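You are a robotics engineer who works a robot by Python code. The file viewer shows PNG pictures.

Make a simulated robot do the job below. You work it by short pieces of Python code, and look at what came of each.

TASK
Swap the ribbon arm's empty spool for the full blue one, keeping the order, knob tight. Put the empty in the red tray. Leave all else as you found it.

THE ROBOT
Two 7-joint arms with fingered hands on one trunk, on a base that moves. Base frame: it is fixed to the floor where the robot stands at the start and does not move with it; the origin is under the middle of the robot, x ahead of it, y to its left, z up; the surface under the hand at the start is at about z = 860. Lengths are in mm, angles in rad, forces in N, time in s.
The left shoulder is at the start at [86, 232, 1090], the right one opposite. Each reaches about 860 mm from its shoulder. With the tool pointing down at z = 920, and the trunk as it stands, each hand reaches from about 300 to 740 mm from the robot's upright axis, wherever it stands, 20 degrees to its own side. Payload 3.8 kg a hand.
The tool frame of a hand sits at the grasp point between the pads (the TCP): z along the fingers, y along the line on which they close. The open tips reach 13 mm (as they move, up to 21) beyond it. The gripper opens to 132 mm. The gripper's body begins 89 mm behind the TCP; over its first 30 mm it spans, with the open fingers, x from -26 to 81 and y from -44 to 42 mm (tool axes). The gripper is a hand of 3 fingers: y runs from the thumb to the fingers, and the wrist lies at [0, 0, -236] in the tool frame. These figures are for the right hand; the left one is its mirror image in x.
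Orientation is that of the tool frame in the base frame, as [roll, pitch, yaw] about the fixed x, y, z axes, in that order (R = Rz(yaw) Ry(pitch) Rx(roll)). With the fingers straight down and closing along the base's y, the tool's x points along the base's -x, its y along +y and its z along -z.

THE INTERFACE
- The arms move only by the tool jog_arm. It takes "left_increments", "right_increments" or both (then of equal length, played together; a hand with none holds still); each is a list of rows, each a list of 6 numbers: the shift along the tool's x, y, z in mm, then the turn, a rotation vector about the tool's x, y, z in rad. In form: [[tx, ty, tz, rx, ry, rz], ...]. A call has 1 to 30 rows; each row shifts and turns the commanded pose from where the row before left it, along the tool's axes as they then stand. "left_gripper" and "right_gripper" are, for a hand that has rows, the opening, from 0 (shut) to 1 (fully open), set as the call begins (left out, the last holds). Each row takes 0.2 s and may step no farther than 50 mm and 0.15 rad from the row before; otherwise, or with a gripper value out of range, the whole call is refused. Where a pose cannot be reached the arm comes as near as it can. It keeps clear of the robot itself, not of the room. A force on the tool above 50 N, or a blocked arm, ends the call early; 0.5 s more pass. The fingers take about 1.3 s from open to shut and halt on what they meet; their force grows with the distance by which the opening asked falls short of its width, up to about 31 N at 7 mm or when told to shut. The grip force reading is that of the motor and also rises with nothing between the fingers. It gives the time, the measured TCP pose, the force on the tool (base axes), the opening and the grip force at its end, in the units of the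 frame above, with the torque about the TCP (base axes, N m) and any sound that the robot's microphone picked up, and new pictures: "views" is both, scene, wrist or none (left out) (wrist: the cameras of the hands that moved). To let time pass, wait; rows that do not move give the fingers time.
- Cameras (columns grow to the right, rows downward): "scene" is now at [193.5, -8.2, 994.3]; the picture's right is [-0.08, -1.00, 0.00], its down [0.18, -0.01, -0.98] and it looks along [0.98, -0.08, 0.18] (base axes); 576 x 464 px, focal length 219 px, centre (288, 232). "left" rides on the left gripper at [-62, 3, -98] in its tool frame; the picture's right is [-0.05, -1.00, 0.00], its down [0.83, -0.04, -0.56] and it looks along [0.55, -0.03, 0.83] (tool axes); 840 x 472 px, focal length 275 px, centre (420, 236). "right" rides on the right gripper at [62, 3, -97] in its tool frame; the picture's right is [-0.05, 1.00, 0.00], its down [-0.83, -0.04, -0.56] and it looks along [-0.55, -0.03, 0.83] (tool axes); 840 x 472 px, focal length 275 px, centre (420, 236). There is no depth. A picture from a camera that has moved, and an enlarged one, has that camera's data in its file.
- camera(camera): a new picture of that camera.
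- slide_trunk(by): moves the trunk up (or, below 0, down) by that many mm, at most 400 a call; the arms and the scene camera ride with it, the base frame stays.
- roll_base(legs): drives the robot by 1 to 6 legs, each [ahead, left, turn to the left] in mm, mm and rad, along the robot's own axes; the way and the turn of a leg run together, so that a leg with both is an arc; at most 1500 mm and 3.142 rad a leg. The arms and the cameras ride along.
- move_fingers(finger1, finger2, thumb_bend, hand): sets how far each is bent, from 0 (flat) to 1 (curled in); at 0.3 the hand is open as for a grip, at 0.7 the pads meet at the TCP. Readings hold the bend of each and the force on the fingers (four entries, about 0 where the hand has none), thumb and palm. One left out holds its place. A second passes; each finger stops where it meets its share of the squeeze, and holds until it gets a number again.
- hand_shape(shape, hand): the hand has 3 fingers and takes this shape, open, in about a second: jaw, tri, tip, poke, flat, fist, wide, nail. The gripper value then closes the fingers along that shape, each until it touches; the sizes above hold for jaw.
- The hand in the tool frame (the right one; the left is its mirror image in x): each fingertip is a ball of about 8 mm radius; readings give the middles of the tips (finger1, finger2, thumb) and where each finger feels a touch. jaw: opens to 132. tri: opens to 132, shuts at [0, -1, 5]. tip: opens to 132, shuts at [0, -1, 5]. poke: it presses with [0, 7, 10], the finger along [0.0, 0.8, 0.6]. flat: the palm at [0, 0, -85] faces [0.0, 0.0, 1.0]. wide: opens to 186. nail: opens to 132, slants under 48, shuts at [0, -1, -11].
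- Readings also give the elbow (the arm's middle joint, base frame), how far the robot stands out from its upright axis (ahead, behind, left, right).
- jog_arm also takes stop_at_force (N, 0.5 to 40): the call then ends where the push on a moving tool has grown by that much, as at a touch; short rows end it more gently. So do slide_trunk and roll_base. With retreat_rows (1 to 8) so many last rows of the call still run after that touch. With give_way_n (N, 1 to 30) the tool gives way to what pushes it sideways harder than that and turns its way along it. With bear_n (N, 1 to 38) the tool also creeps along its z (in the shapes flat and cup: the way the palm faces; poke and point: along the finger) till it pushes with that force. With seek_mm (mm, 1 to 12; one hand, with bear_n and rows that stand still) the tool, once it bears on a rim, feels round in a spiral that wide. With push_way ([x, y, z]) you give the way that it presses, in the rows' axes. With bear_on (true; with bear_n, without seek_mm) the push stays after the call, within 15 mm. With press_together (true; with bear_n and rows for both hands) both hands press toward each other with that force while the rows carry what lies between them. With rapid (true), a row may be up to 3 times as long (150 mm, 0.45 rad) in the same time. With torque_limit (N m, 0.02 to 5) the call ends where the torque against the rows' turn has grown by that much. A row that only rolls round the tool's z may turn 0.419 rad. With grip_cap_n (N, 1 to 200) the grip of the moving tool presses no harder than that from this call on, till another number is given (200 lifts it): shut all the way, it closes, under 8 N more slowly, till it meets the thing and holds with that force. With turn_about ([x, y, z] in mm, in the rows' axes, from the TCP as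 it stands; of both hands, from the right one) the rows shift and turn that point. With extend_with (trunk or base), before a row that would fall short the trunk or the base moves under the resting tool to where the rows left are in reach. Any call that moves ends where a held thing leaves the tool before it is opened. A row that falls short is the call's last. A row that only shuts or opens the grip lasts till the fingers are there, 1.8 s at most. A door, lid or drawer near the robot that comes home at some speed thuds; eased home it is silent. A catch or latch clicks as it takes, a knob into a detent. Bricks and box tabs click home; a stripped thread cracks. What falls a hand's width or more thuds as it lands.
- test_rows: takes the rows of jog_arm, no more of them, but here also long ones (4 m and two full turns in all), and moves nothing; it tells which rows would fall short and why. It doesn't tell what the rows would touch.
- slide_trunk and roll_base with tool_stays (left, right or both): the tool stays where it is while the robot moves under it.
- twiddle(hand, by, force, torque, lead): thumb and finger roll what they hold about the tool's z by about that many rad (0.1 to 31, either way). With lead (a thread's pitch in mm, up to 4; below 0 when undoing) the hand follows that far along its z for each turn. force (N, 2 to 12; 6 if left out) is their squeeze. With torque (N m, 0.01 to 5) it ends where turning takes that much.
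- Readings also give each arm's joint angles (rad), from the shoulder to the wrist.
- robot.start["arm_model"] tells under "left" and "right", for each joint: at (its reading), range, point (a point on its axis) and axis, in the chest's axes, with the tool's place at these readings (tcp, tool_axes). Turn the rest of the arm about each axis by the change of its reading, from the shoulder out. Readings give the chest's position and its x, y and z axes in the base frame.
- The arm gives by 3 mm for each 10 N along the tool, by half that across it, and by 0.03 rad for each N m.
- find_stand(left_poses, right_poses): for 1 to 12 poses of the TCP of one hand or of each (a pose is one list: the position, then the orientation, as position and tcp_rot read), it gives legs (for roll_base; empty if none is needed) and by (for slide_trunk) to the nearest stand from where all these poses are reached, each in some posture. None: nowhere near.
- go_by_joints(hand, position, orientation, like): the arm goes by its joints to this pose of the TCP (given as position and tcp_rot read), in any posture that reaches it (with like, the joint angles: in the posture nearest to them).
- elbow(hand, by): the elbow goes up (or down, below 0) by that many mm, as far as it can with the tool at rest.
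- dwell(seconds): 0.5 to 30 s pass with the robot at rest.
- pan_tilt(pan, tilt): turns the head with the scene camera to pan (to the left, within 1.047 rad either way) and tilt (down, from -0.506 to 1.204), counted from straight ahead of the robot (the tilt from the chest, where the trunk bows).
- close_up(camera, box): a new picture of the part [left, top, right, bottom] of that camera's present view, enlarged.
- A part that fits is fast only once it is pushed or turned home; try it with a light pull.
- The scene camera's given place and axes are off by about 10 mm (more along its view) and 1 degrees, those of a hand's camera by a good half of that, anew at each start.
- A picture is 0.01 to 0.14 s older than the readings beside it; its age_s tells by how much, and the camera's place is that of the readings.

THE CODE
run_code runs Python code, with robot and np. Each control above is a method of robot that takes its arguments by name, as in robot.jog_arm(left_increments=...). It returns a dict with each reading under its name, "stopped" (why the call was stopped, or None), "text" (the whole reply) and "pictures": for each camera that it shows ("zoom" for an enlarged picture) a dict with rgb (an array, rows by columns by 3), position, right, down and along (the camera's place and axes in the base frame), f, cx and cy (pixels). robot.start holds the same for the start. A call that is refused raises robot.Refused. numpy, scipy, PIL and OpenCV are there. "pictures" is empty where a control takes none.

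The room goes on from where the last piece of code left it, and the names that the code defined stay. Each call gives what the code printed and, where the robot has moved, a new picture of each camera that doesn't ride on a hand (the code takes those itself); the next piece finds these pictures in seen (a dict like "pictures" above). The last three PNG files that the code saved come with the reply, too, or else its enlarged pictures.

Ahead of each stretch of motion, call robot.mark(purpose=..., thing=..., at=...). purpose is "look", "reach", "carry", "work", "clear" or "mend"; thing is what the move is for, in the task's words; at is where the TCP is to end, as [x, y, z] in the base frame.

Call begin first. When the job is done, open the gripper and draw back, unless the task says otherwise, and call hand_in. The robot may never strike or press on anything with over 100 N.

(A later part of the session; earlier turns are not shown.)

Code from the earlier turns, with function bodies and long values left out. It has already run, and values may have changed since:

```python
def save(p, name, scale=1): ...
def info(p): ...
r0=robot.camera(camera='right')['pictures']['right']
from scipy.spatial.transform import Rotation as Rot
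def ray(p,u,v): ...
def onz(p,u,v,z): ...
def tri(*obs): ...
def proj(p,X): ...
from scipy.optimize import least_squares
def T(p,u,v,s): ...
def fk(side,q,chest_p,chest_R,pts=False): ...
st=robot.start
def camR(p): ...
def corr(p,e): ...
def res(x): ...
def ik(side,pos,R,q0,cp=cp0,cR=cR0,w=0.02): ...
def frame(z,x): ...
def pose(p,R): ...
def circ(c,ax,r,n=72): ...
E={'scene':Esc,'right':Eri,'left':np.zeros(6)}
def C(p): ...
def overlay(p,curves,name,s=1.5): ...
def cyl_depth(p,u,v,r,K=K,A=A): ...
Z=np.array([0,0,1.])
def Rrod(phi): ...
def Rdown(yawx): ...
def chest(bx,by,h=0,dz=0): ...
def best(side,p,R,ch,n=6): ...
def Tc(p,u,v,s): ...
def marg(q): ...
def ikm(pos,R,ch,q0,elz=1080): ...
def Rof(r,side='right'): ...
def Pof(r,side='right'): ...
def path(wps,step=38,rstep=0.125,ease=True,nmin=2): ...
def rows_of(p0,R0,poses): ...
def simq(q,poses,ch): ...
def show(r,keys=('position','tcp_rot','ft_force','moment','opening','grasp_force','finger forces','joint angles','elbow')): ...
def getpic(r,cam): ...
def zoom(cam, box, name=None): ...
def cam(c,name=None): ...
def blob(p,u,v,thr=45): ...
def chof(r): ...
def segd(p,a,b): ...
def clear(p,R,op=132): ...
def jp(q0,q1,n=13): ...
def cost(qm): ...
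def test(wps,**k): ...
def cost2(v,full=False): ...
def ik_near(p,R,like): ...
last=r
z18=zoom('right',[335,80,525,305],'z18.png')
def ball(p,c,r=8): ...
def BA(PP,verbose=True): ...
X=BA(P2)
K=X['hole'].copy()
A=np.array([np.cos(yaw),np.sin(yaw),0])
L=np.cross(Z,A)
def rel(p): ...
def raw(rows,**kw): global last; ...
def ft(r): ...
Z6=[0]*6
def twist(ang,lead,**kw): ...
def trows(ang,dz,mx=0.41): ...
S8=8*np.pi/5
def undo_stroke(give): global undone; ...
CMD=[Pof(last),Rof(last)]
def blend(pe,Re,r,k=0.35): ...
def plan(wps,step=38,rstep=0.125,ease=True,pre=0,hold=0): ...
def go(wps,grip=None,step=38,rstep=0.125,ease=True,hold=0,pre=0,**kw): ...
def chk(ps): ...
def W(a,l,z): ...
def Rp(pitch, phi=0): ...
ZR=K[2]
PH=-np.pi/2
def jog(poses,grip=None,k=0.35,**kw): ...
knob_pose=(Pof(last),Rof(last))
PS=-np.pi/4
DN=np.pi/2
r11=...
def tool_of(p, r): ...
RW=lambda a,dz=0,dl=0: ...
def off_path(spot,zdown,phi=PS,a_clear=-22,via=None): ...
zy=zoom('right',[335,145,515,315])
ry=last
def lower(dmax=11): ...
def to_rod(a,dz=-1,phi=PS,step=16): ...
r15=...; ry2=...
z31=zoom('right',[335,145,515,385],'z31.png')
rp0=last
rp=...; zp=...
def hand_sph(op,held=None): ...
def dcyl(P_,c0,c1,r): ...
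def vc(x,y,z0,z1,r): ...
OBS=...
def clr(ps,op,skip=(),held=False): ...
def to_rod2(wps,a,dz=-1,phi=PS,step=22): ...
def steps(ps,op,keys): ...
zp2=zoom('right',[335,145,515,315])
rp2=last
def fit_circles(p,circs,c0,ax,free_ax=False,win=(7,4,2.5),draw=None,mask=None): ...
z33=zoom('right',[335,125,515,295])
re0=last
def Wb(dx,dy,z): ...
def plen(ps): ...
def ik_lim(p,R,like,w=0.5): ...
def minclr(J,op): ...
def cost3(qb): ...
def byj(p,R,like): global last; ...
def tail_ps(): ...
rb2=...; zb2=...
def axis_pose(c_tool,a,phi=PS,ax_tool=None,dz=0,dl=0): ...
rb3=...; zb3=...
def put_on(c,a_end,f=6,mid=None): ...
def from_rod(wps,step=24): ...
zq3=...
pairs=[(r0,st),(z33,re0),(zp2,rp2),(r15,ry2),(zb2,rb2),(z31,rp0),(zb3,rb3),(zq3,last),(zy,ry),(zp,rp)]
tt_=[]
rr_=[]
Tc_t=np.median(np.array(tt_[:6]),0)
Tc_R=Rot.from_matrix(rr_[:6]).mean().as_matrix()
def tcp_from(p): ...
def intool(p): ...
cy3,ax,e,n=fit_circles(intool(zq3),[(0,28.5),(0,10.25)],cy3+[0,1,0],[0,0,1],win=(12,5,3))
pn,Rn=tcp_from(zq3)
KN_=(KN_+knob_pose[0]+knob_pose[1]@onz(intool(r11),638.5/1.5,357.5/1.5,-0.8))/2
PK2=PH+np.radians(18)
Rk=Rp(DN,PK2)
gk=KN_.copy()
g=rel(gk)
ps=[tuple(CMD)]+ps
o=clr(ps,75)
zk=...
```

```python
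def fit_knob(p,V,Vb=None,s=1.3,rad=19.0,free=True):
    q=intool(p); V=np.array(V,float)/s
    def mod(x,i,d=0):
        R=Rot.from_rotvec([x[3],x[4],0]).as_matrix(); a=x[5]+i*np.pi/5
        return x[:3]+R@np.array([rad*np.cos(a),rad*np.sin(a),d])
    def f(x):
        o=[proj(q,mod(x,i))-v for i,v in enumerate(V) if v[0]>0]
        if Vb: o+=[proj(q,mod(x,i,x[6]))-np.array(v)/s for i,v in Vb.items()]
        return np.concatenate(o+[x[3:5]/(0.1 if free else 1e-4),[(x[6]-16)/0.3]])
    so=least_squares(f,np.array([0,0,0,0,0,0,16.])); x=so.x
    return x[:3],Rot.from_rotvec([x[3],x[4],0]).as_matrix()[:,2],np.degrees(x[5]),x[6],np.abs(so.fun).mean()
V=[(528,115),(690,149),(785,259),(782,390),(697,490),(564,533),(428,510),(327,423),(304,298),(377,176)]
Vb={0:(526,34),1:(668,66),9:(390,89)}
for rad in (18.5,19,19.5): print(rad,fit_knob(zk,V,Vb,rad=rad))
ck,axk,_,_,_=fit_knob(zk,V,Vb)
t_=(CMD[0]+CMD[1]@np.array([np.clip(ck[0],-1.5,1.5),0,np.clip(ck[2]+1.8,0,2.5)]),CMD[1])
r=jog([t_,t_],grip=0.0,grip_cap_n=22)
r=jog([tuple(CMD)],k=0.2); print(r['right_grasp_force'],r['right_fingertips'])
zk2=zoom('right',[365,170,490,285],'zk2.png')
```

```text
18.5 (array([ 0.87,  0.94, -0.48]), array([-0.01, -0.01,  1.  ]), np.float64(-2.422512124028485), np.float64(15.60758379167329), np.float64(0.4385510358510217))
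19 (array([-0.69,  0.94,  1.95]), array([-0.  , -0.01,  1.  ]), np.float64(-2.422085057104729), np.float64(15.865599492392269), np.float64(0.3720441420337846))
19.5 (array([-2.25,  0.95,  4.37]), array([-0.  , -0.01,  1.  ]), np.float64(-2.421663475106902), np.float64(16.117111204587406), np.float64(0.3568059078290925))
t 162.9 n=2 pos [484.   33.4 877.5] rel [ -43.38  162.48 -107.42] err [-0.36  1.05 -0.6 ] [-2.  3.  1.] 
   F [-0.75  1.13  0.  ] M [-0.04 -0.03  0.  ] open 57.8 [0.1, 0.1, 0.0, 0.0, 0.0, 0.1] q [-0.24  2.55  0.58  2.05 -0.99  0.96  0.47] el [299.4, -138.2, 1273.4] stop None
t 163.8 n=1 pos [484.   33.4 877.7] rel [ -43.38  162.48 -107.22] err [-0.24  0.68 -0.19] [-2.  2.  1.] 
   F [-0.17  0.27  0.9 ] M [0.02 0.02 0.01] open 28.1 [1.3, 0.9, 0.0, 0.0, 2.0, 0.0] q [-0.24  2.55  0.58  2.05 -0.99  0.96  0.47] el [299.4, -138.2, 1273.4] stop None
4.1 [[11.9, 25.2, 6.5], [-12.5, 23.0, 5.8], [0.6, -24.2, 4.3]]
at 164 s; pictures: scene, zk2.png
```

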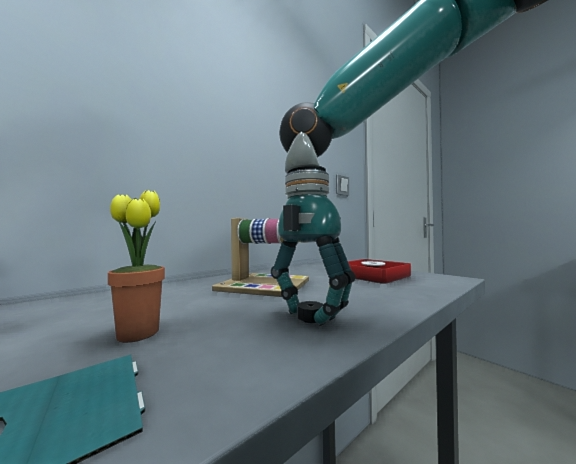

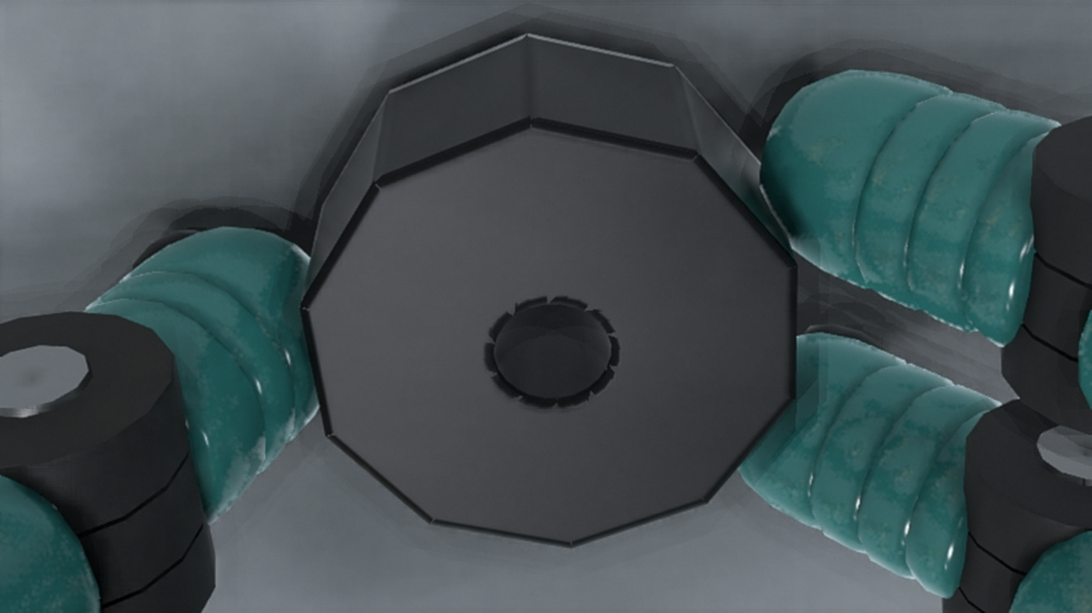

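```python
ck=np.array([-0.2,1.2,-1.8]); g=rel(CMD[0])
pre=axis_pose(ck,-21,phi=PK2)
ps=plan([(W(g[0],g[1]-1,900),Rp(DN-0.03,PK2)),(W(g[0]-6,g[1]-40,942),Rp(1.2,PK2)),(W(-38,16,ZR-2),Rp(0.16,PK2)),pre],step=38,pre=2)
o=clr(ps,30,skip=('knob',))
if chk(ps):
    robot.mark(purpose='carry', thing='the knob: onto the stud', at=axis_pose(ck,-5,phi=PK2)[0].tolist())
    r=jog(ps); print(r['right_grasp_force'],r['right_fingertips'],[l for l in r['text'].split('\n') if 'allow' in l])
    zk3=zoom('right',[365,170,490,285],'zk3.png')
    r21=cam('right','r21.png')
    z47=zoom('scene',[262,190,358,267],'z47.png')
```

```text
{'stud': (20, 16.0), 'rod': (29, 16.0), 'yellow': (27, 16.0), 'table': (4, 1.0)}
17 every row is in reach
t 167.8 n=17 pos [608.6 -77.3 985.4] rel [-17.5   -2.17   0.48] err [ 1.7  -1.61 -0.6 ] [ 5. -3. -1.] 
   F [-1.2  -0.05 -0.9 ] M [-0.03 -0.    0.01] open 28.2 [11.8, 9.4, 0.0, 0.0, 19.6, 0.0] q [ 0.33  0.94  0.49  1.92 -1.14  0.72 -0.55] el [147.7, -229.6, 870.4] stop None
21.9 [[11.6, 23.5, 5.0], [-12.0, 18.9, 4.1], [-0.3, -21.3, 4.3]] ["right joints allow a turn about the tool's z of: [5.236, -2.443]"]
at 168 s; pictures: scene, zk3.png, r21.png, z47.png
```

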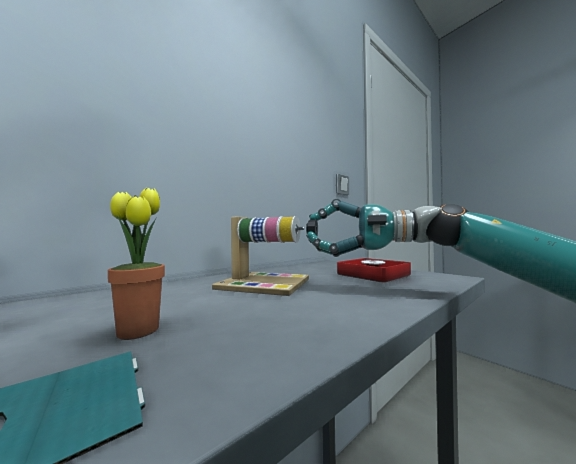

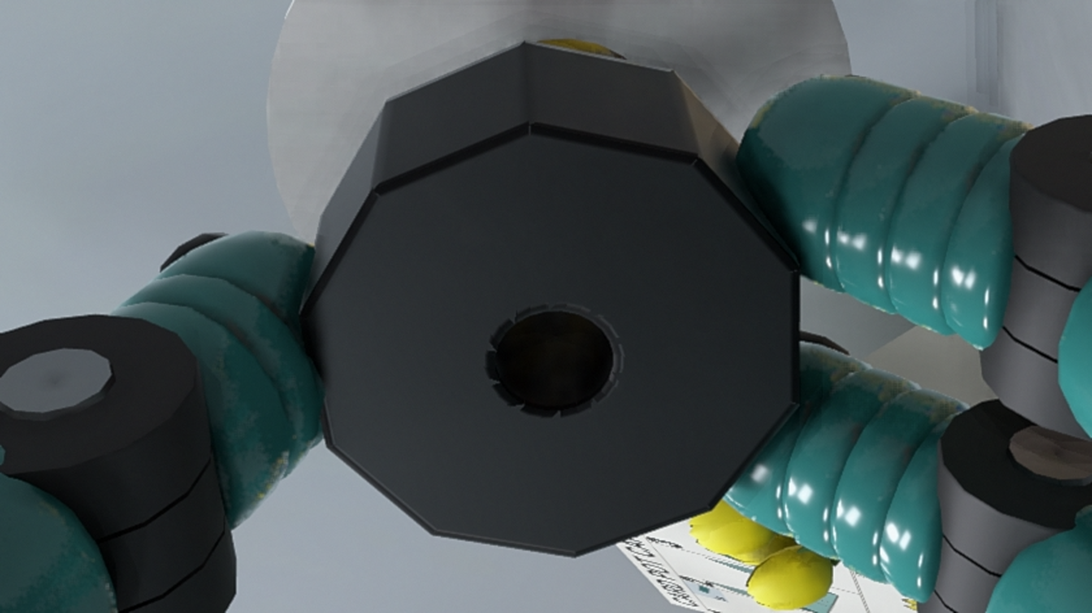

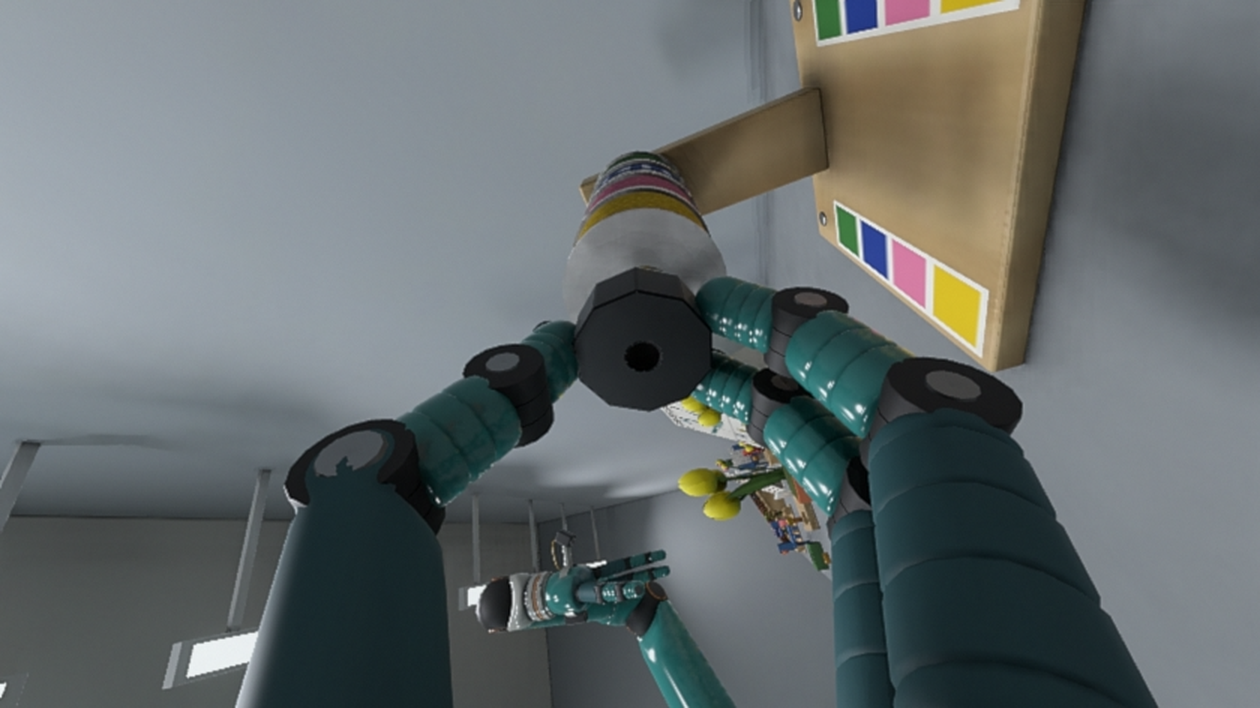

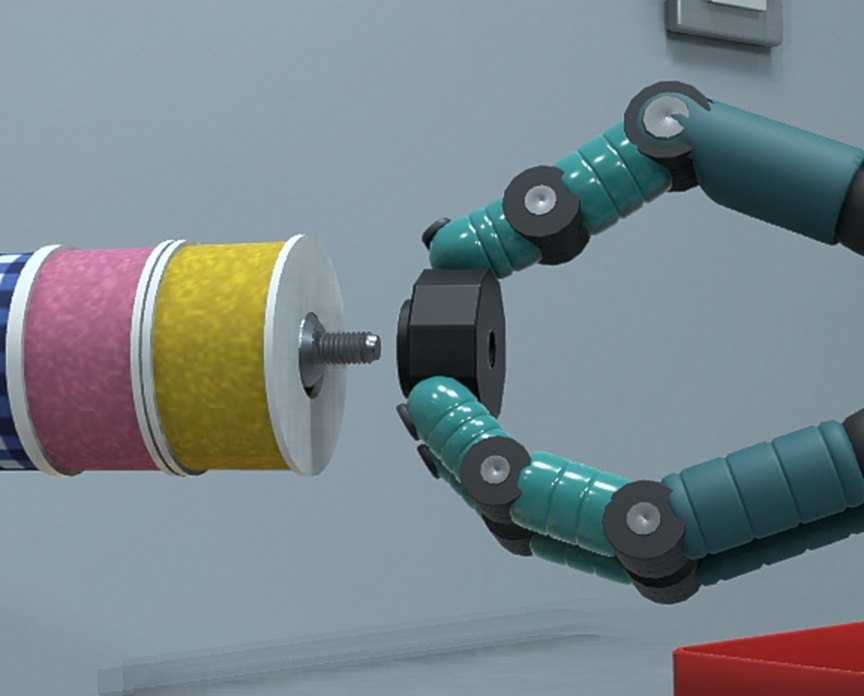

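```python
# knob radius from the picture in which it sat on the rod
V18=[(526,154),(577,170),(607,211),(607,262),(579,301),(531,316),(483,304),(453,266),(450,216),(478,173)]
q=C(z18); rr=[]
for u,v in V18:
    o,d=ray(q,u/1.3,v/1.3); pnt=o+d*((K-o)@A)/(d@A); rr.append(rel(pnt))
rr=np.array(rr); print('radius',np.linalg.norm(rr-rr.mean(0),axis=1).mean(),rr.mean(0))
V3=[(530,121),(697,157),(799,269),(799,405),(713,509),(576,557),(434,535),(328,446),(300,314),(373,190)]
Vb3={0:(526,41),1:(672,69),9:(386,100)}
zl=zoom('right',[520,0,730,260],'zl.png')
pn,Rn=tcp_from(zk3); print(rel(pn),rel(Pof(last)),rel(CMD[0]))
for rad in (18.6,18.8,19.0):
    c,ax,ang,h,e=fit_knob(zk3,V3,Vb3,rad=rad); print(rad,c,ax.round(3).tolist(),round(h,2),round(e,2),'face',rel(pn+Rn@c),'back',rel(pn+Rn@(c+20*ax)))
for k in ('LY','LP','LB','LG','scrL','scrR','RG','RB'): print(k,proj(C(zl),X[k])*1.3)
```

```text
radius 18.874855701480065 [-0.    0.45  0.16]
[-17.04  -0.99   0.8 ] [-17.5   -2.17   0.48] [-18.61  -1.13   0.87]
18.6 [ 1.71  1.36 -4.02] [-0.021, -0.01, 1.0] 15.79 0.64 face [-21.06  -2.19  -1.04] back [-1.07 -1.84 -0.67]
18.8 [ 1.09  1.36 -3.09] [-0.02, -0.01, 1.0] 15.89 0.63 face [-20.13  -1.61  -0.85] back [-0.14 -1.26 -0.48]
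19.0 [ 0.48  1.37 -2.16] [-0.019, -0.01, 1.0] 16.0 0.62 face [-19.2   -1.02  -0.66] back [ 0.79 -0.69 -0.3 ]
LY [615.22 478.26]
LP [541.81 428.91]
LB [486.73 391.06]
LG [443.9  362.11]
scrL [404.22 345.23]
scrR [364.5   15.25]
RG [411.77   6.81]
RB [463.83 -15.08]
at 168 s; pictures: zl.png
```

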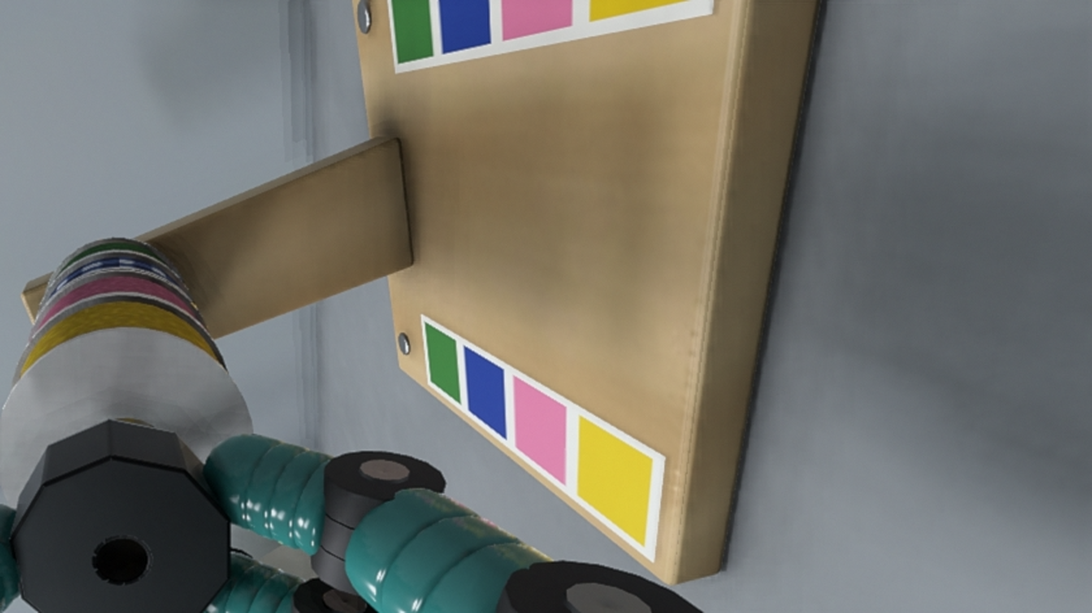

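```python
ck,axk,_,_,_=fit_knob(zk3,V3,Vb3,rad=18.87); print(ck)
# half of the knob's tilt in the grip is taken out by the hand
Rc=Rot.from_rotvec(0.5*np.cross(CMD[1]@axk,A)).as_matrix()@CMD[1]
back_t=ck+20*axk
back_now=(pn+Rn@back_t+Pof(last)+Rof(last)@back_t)/2; print('back now',rel(back_now))
off=rel(back_now); b0=CMD[0]+CMD[1]@back_t-off[1]*L*0.85-(off[2]*0.5-0.25)*Z
p1=b0+3*A-Rc@back_t; p2=b0+19*A-Rc@back_t
ps=[(p1,Rc)]+path([(p1,Rc),(p2,Rc)],step=1.7,ease=False)
robot.mark(purpose='carry', thing='the knob: onto the stud', at=p2.tolist())
r=jog(ps,stop_at_force=4); print('face',rel(Pof(r)+Rof(r)@ck))
zk4=zoom('right',[365,170,490,285],'zk4.png')
z48=zoom('scene',[262,190,358,267],'z48.png')
```

```text
[ 0.88  1.37 -2.77]
back now [-0.04 -1.67 -0.58]
t 170.2 n=11 pos [618.7 -64.7 985.9] rel [-1.7   1.14  0.98] err [-2.11  0.71 -0.57] [-2. -0.  0.] 
   F [-2.24  2.62 -0.1 ] M [0.02 0.02 0.02] open 28.0 [12.4, 11.2, 0.1, 0.0, 20.0, 0.0] q [ 0.36  0.96  0.43  1.93 -1.19  0.67 -0.5 ] el [157.6, -230.3, 875.4] stop None
face [-4.48  0.75 -0.58]
at 170 s; pictures: scene, zk4.png, z48.png
```

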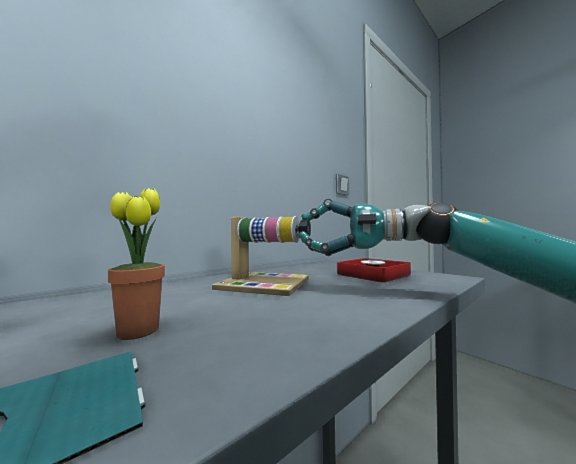

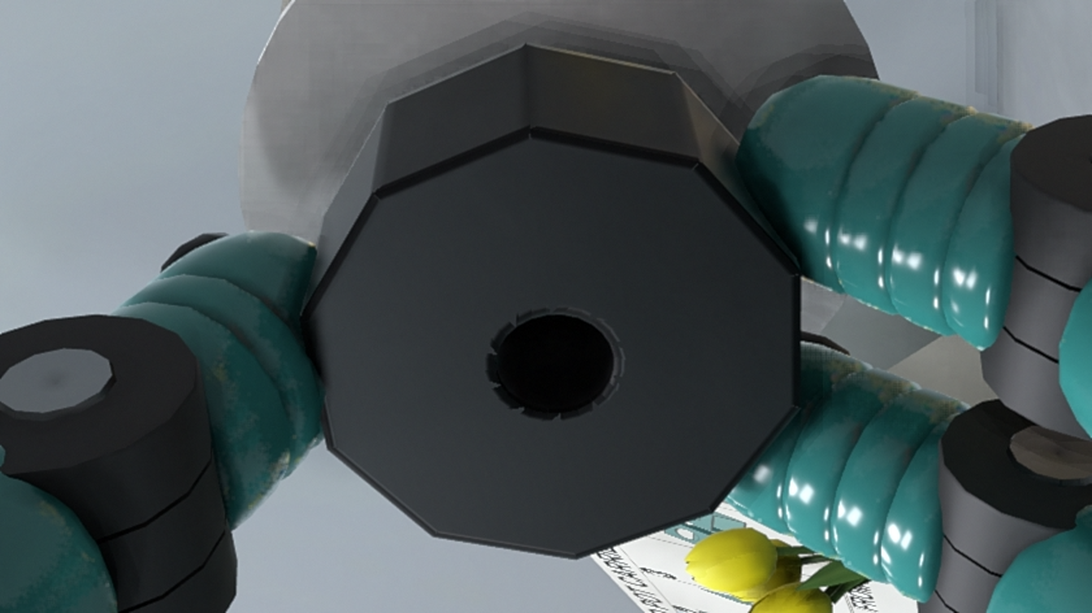

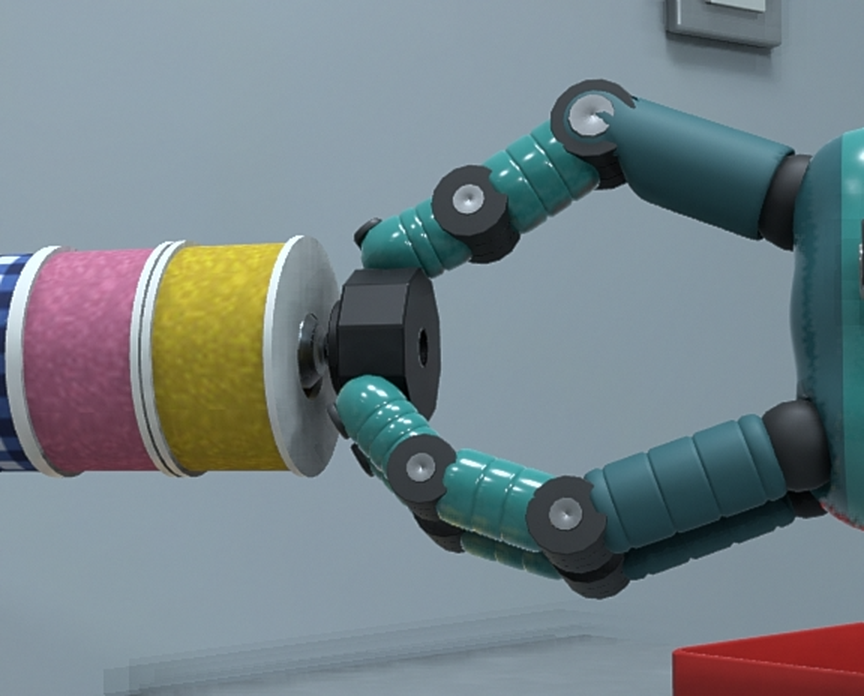

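```python
TA=[0.9,1.4,0.0]; done=0.0
robot.mark(purpose='work', thing='the knob: screw it on', at=(K+2.5*A).tolist())
r=raw([[0,0,0.6,0,0,0.1]]+trows(np.pi-0.1,0.62,mx=0.33),turn_about=TA,torque_limit=0.3); ft(r); done+=np.pi
if not r['stopped']:
    r=raw([[0,0,-1.3,0,0,0]]*2+[Z6]); ft(r)
zk5=zoom('right',[365,170,490,285],'zk5.png')
z49=zoom('scene',[262,190,358,267],'z49.png')
```

```text
t 173.0 rel [-0.93 -1.7  -0.82] phi 1.884 tilt(L,Z) -0.0087 -0.0021 F [-4.88 -0.26  2.2 ] M [-0.038, -0.046, -0.03] open 28.7 grip 22.1 [14.2, 11.2, 0.0, 0.0, 20.8, 0.0] q7 1.686 stop None
  > right joints allow a turn about the tool's z of: [2.094, -5.585]
t 173.6 rel [-1.29 -1.66 -0.82] phi 1.884 tilt(L,Z) -0.0080 -0.0040 F [0.7  0.07 2.3 ] M [-0.03, -0.053, 0.0] open 28.5 grip 22.4 [14.1, 11.2, 0.0, 0.1, 20.0, 0.0] q7 1.686 stop None
  > right joints allow a turn about the tool's z of: [2.269, -5.585]
at 174 s; pictures: scene, zk5.png, z49.png
```

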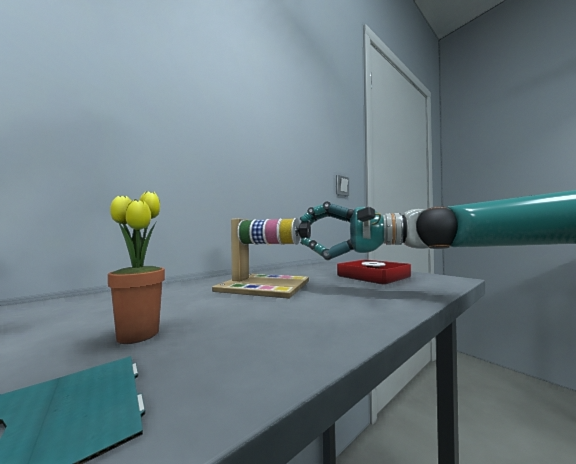

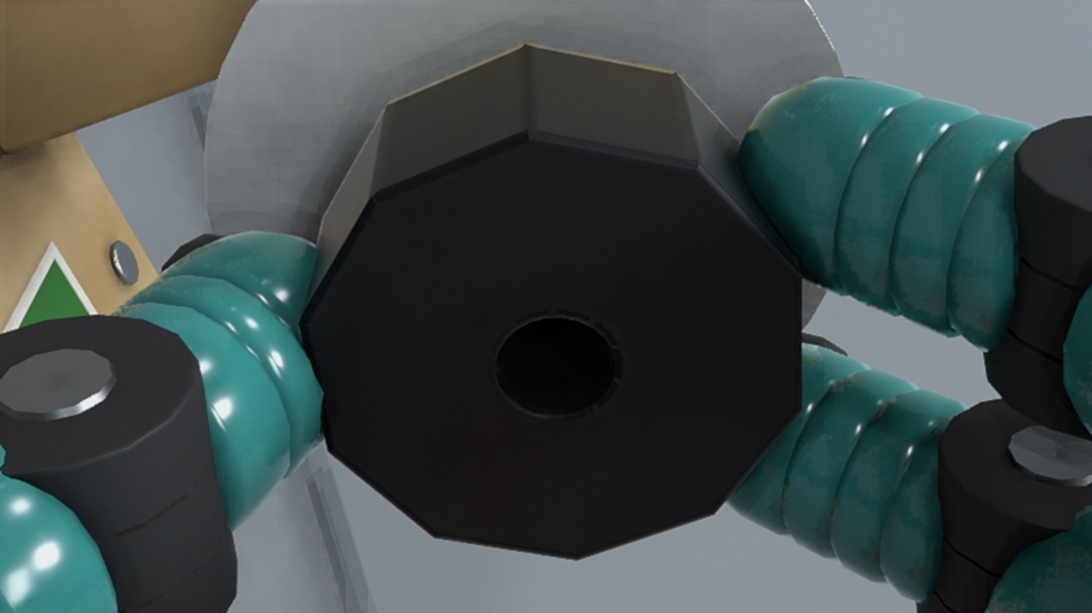

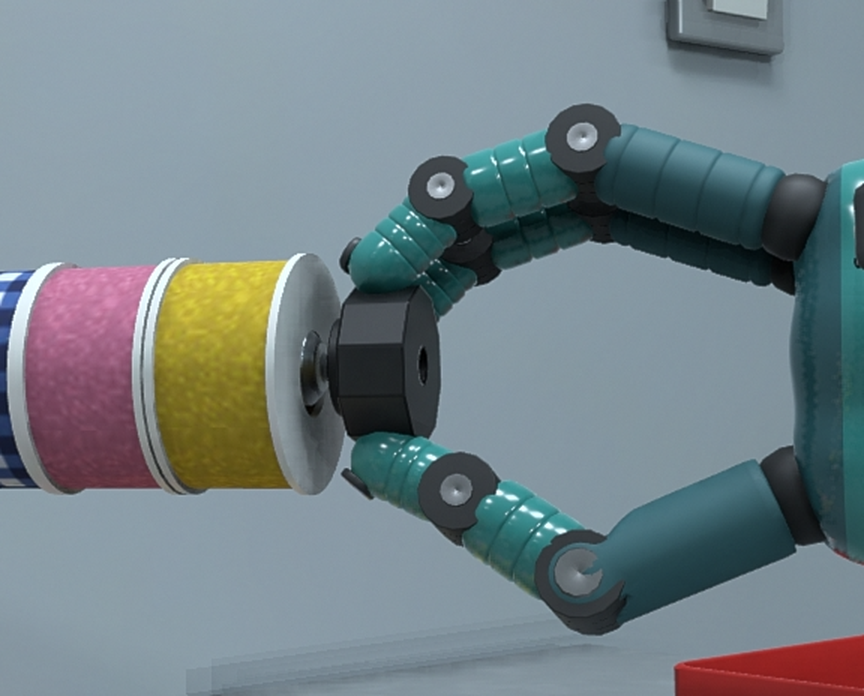

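```python
r=raw([[0,0,-1.6,0,0,0],Z6,Z6]); ft(r)
```

```text
t 174.3 rel [-1.02 -1.5  -1.42] phi 1.884 tilt(L,Z) -0.0080 -0.0040 F [ 2.72 -0.94  3.  ] M [-0.044, -0.054, -0.03] open 28.5 grip 21.9 [14.2, 11.9, 0.1, 0.0, 19.1, 0.1] q7 1.686 stop None
  > right joints allow a turn about the tool's z of: [2.269, -5.585]
at 174 s; pictures: scene
```

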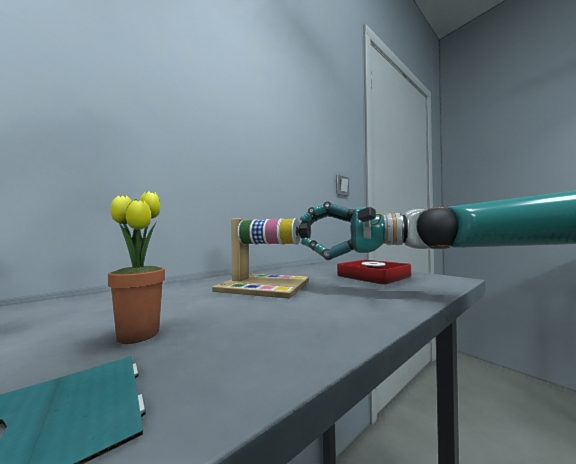

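```python
def on_stroke(first=None,ang=S8,mx=0.41,lim=0.15):
    global done
    rows=[Z6]+trows(-S8,0)
    if first is not None:
        for i in range(3): rows[1][i]+=first[i]
    r=raw(rows,right_gripper=0.35,turn_about=TA); ft(r)
    r=raw([Z6]+trows(ang,ang/2/np.pi*1.25,mx=mx),right_gripper=0.0,turn_about=TA,torque_limit=lim); ft(r)
    if not r['stopped']: done+=ang
    return r
r=on_stroke(first=Rof(last).T@(1.7*A+0.9*Z))
for i in range(2):
    if r['stopped']: break
    r=on_stroke()
print(done/2/np.pi,last['right_joint angles'],last['right_elbow'])
z50=zoom('scene',[228,190,324,267],'z50.png')
zk6=zoom('right',[365,170,490,285],'zk6.png')
```

```text
Traceback (most recent call last):
  File "code70", line 11, in <module>
    r=on_stroke(first=Rof(last).T@(1.7*A+0.9*Z))
  File "code70", line 7, in on_stroke
    r=raw(rows,right_gripper=0.35,turn_about=TA); ft(r)
  File "code30", line 4, in raw
    r=robot.jog_arm(right_increments=[[float(v) for v in a] for a in rows],**kw); last=r
Refused: row 2 steps farther than a row can; nothing moved
at 174 s; pictures: scene
```

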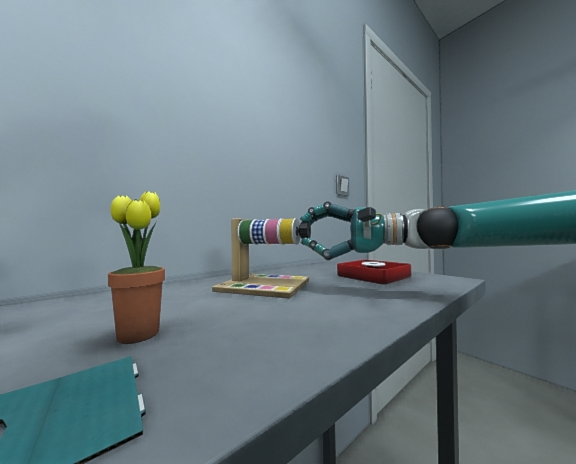

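```python
def on_stroke(first=None,ang=S8,mx=0.41,lim=0.15):
    global done
    rows=[Z6]+(trows(-S8,0) if first is None else [list(first)+[0,0,-0.1]]+trows(-S8+0.1,0))
    r=raw(rows,right_gripper=0.35,turn_about=TA); ft(r)
    r=raw([Z6]+trows(ang,ang/2/np.pi*1.25,mx=mx),right_gripper=0.0,turn_about=TA,torque_limit=lim); ft(r)
    if not r['stopped']: done+=ang
    return r
r=on_stroke(first=Rof(last).T@(1.7*A+0.9*Z))
for i in range(2):
    if r['stopped']: break
    r=on_stroke()
print(done/2/np.pi,last['right_joint angles'],last['right_elbow'])
z50=zoom('scene',[228,190,324,267],'z50.png')
zk6=zoom('right',[365,170,490,285],'zk6.png')
```

```text
t 179.2 rel [-0.87  2.14 -1.22] phi 3.139 tilt(L,Z) -0.0081 -0.0071 F [-0.78 -0.    0.1 ] M [0.022, -0.005, 0.0] open 45.9 grip 0.0 [0.0, 0.1, 0.1, 0.0, 0.1, 0.1] q7 -2.323 stop None
  > right joints allow a turn about the tool's z of: [6.283, -0.698]
t 183.4 rel [ 1.36 -0.34 -1.52] phi 1.891 tilt(L,Z) -0.0101 -0.0068 F [ 1.87  1.18 -1.3 ] M [-0.052, -0.048, 0.0] open 28.9 grip 22.4 [10.5, 9.9, 0.0, 0.1, 19.5, 0.0] q7 1.696 stop None
  > right joints allow a turn about the tool's z of: [2.094, -5.585]
t 187.7 rel [-1.82  1.62  0.48] phi -3.139 tilt(L,Z) -0.0089 -0.0084 F [-0.44 -0.54  0.1 ] M [0.006, 0.008, -0.01] open 45.9 grip 0.0 [0.0, 0.0, 0.0, 0.0, 0.0, 0.0] q7 -2.309 stop None
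  > right joints allow a turn about the tool's z of: [6.283, -0.698]
t 191.9 rel [ 1.2  -1.63 -3.22] phi 1.887 tilt(L,Z) -0.0121 -0.0068 F [-0.77  0.64 -1.5 ] M [-0.018, -0.037, 0.0] open 28.9 grip 21.7 [11.8, 8.8, 0.1, 0.0, 21.4, 0.0] q7 1.754 stop None
  > right joints allow a turn about the tool's z of: [2.094, -5.585]
t 196.2 rel [ 3.11 -0.1  -0.32] phi -3.140 tilt(L,Z) -0.0149 -0.0067 F [0.14 0.01 0.8 ] M [-0.017, 0.027, 0.01] open 46.8 grip 0.0 [0.1, 0.0, 0.0, 0.0, 0.1, 0.0] q7 -2.313 stop None
  > right joints allow a turn about the tool's z of: [6.283, -0.698]
t 200.3 rel [ 2.66 -0.64 -0.82] phi 1.893 tilt(L,Z) -0.0100 -0.0068 F [-0.77  0.64  0.  ] M [-0.019, -0.023, 0.02] open 30.0 grip 15.1 [9.4, 8.2, 0.1, 0.1, 15.9, 0.0] q7 1.812 stop None
  > right joints allow a turn about the tool's z of: [2.094, -5.585]
2.9 [0.18, 1.388, 0.194, 1.902, -0.145, 0.339, 1.812] [151.0, -282.5, 1002.3]
at 200 s; pictures: scene, z50.png, zk6.png
```

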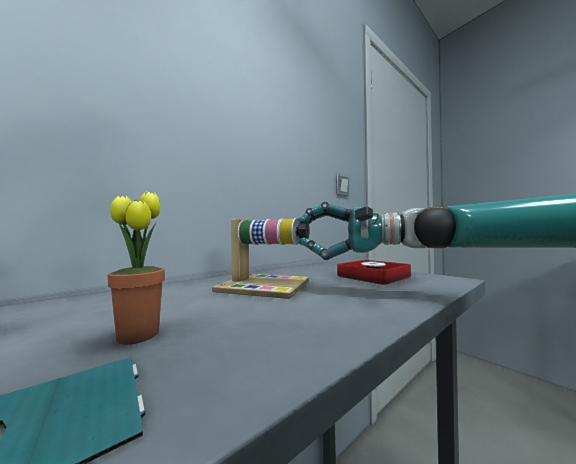

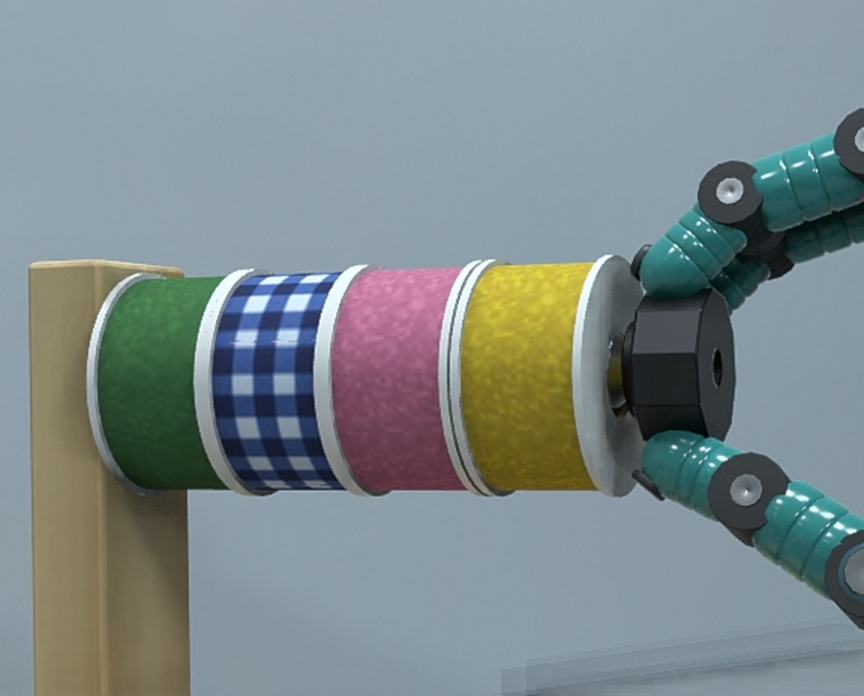

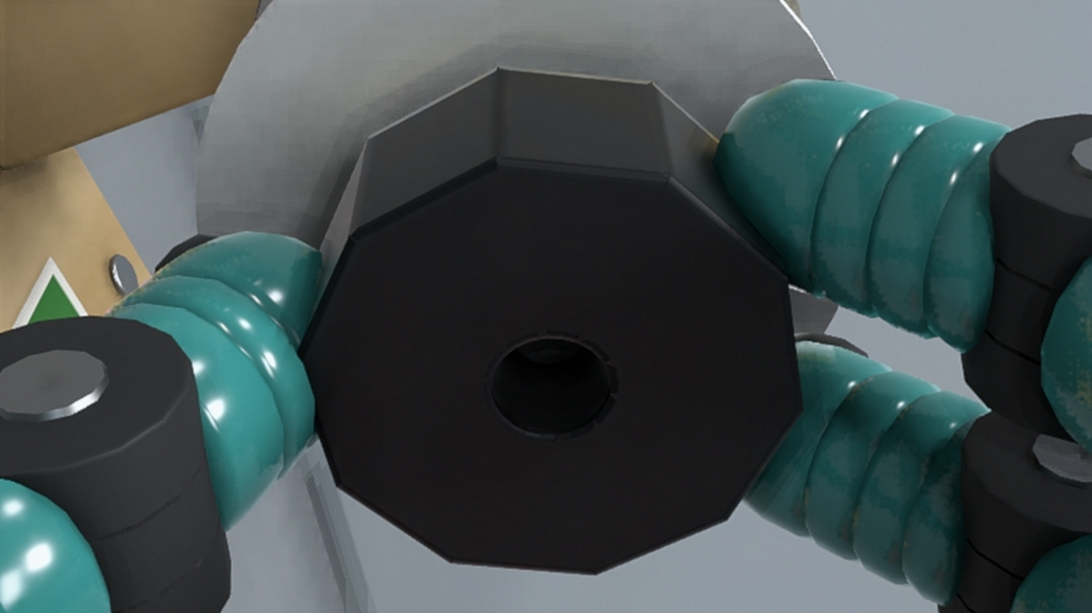

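```python
V6=[(497,157),(671,174),(789,274),(804,411),(728,519),(597,574),(452,562),(336,486),(299,356),(352,234)]
c6,ax6,ang6,_,e=fit_knob(zk6,V6,{0:(499,67),1:(653,82),9:(368,138)},rad=18.87); print(c6,ax6,ang6,e, rel(Pof(last)+Rof(last)@c6))
sh=np.clip(c6-np.array([0.3,1.0,-2.6]),-1.2,1.2); print(sh)
TA=[0.3,1.0,0.0]
rows=[Z6,list(sh)+[0,0,-0.1]]+trows(-S8+0.1+np.radians(ang6+2),0)
r=raw(rows,right_gripper=0.35,turn_about=TA); ft(r)
r=raw([Z6]+trows(5.2,1.0,mx=0.3),right_gripper=0.0,turn_about=TA,torque_limit=0.15,grip_cap_n=26); ft(r)
z51=zoom('scene',[228,190,324,267],'z51.png')
zk7=zoom('right',[365,170,490,285],'zk7.png')
```

```text
[-0.55  1.1  -3.86] [-0.  0.  1.] -9.275085228291523 0.8154789153644975 [-1.2  -1.47  0.07]
[-0.85  0.1  -1.2 ]
t 204.8 rel [ 0.98 -0.8  -0.12] phi 3.019 tilt(L,Z) -0.0124 -0.0052 F [-0.45  1.02  0.  ] M [0.03, -0.011, 0.0] open 45.9 grip 0.0 [0.0, 0.0, 0.0, 0.2, 0.0, 0.1] q7 -2.429 stop None
  > right joints allow a turn about the tool's z of: [6.283, -0.524]
t 210.0 rel [ 3.49 -1.06  0.88] phi 1.938 tilt(L,Z) -0.0038 -0.0039 F [-0.1   3.97  3.4 ] M [-0.064, -0.077, 0.01] open 29.1 grip 26.2 [13.4, 13.5, 0.0, 0.0, 25.1, 0.1] q7 1.888 stop None
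  > right joints allow a turn about the tool's z of: [2.094, -5.76]
at 210 s; pictures: scene, z51.png, zk7.png
```

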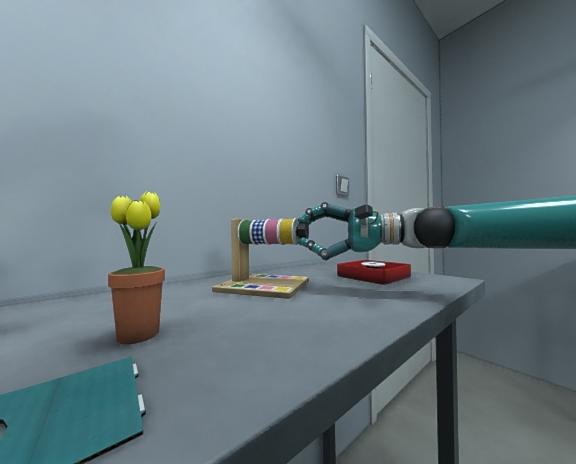

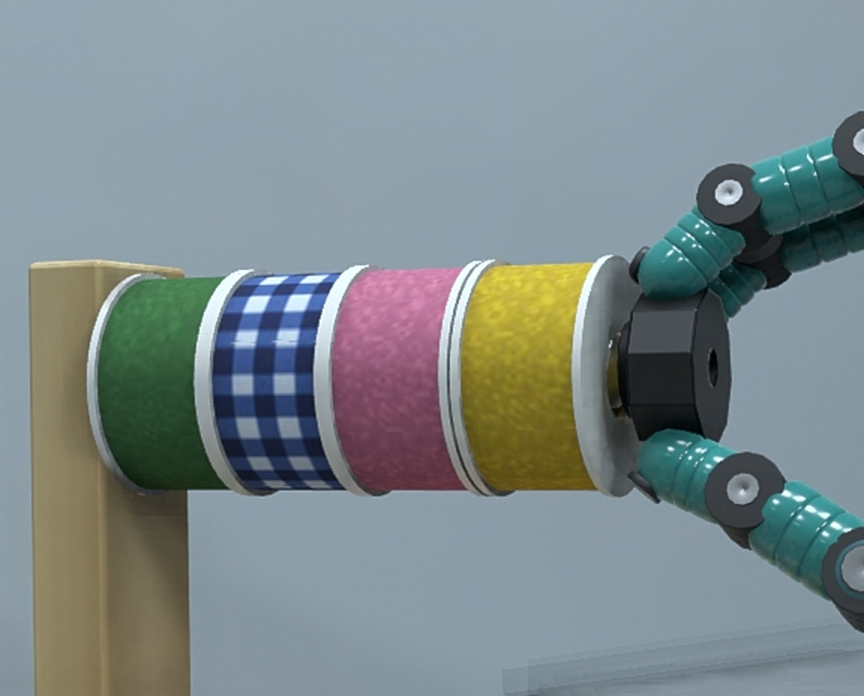

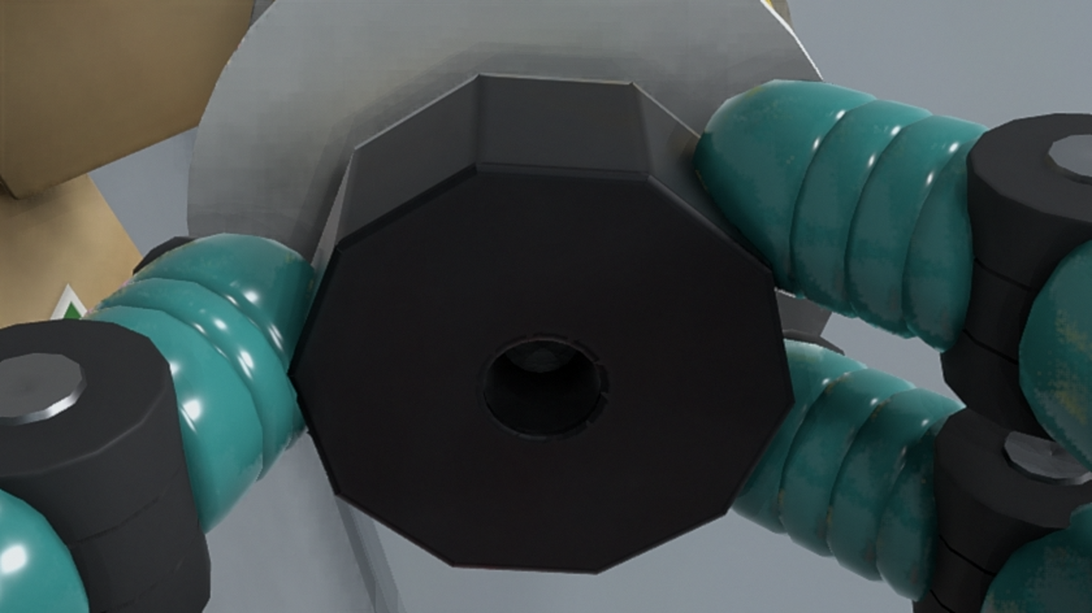

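```python
V7=[(476,164),(649,172),(773,268),(794,399),(727,514),(598,573),(455,567),(334,494),(290,373),(336,247)]
c7,ax7,ang7,_,e=fit_knob(zk7,V7,{0:(480,75),1:(632,82),9:(354,149)},rad=18.87); print(c7,ang7,e)
sh=np.clip(c7-np.array([0.0,0.6,-3.0]),-1,1)+Rof(last).T@(0.5*L+0.5*Z); print(sh)
TA=[0.0,0.6,0.0]
rows=[Z6,list(sh)+[0,0,-0.1]]+trows(-np.pi+0.1+np.radians(ang7+2),0)
r=raw(rows,right_gripper=0.35,turn_about=TA); ft(r)
r=raw([Z6,Z6],right_gripper=0.0,grip_cap_n=200); ft(r)
r=raw([[0,0,0.12/2/np.pi*1.25,0,0,0.12]]*24,turn_about=TA,torque_limit=0.17); ft(r)
z52=zoom('scene',[228,190,324,267],'z52.png')
zk8=zoom('right',[365,170,490,285],'zk8.png')
```

```text
[-1.1   0.44 -3.33] -11.86118334872966 0.6551406057924797
[-0.35  0.13 -0.33]
t 214.3 rel [ 3.43 -1.92 -0.32] phi -1.388 tilt(L,Z) -0.0111 -0.0090 F [0.56 0.05 0.6 ] M [0.001, -0.014, -0.02] open 47.0 grip 0.1 [0.0, 0.0, 0.1, 0.0, 0.0, 0.1] q7 -0.613 stop None
  > right joints allow a turn about the tool's z of: [5.585, -2.443]
t 215.7 rel [ 3.75 -1.53 -0.52] phi -1.384 tilt(L,Z) -0.0110 -0.0090 F [0.42 0.04 0.3 ] M [-0.022, 0.005, 0.01] open 30.6 grip 21.4 [9.6, 9.3, 0.0, 0.0, 18.3, 0.0] q7 -0.607 stop None
  > right joints allow a turn about the tool's z of: [5.585, -2.443]
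t 219.6 rel [ 5.62  0.43 -0.82] phi 0.493 tilt(L,Z) 0.0028 -0.0091 F [0.92 0.8  0.1 ] M [0.034, -0.054, 0.1] open 29.9 grip 31.1 [15.6, 14.9, 0.0, 0.1, 27.6, 0.0] q7 0.969 stop stopped in row 17 (right hand): the torque grew by the amount asked; the commanded pose is now the measured one
  > right joints allow a turn about the tool's z of: [3.491, -4.189]
  > stopped in row 17 (right hand): the torque grew by the amount asked; the commanded pose is now the measured one
at 220 s; pictures: scene, z52.png, zk8.png
```

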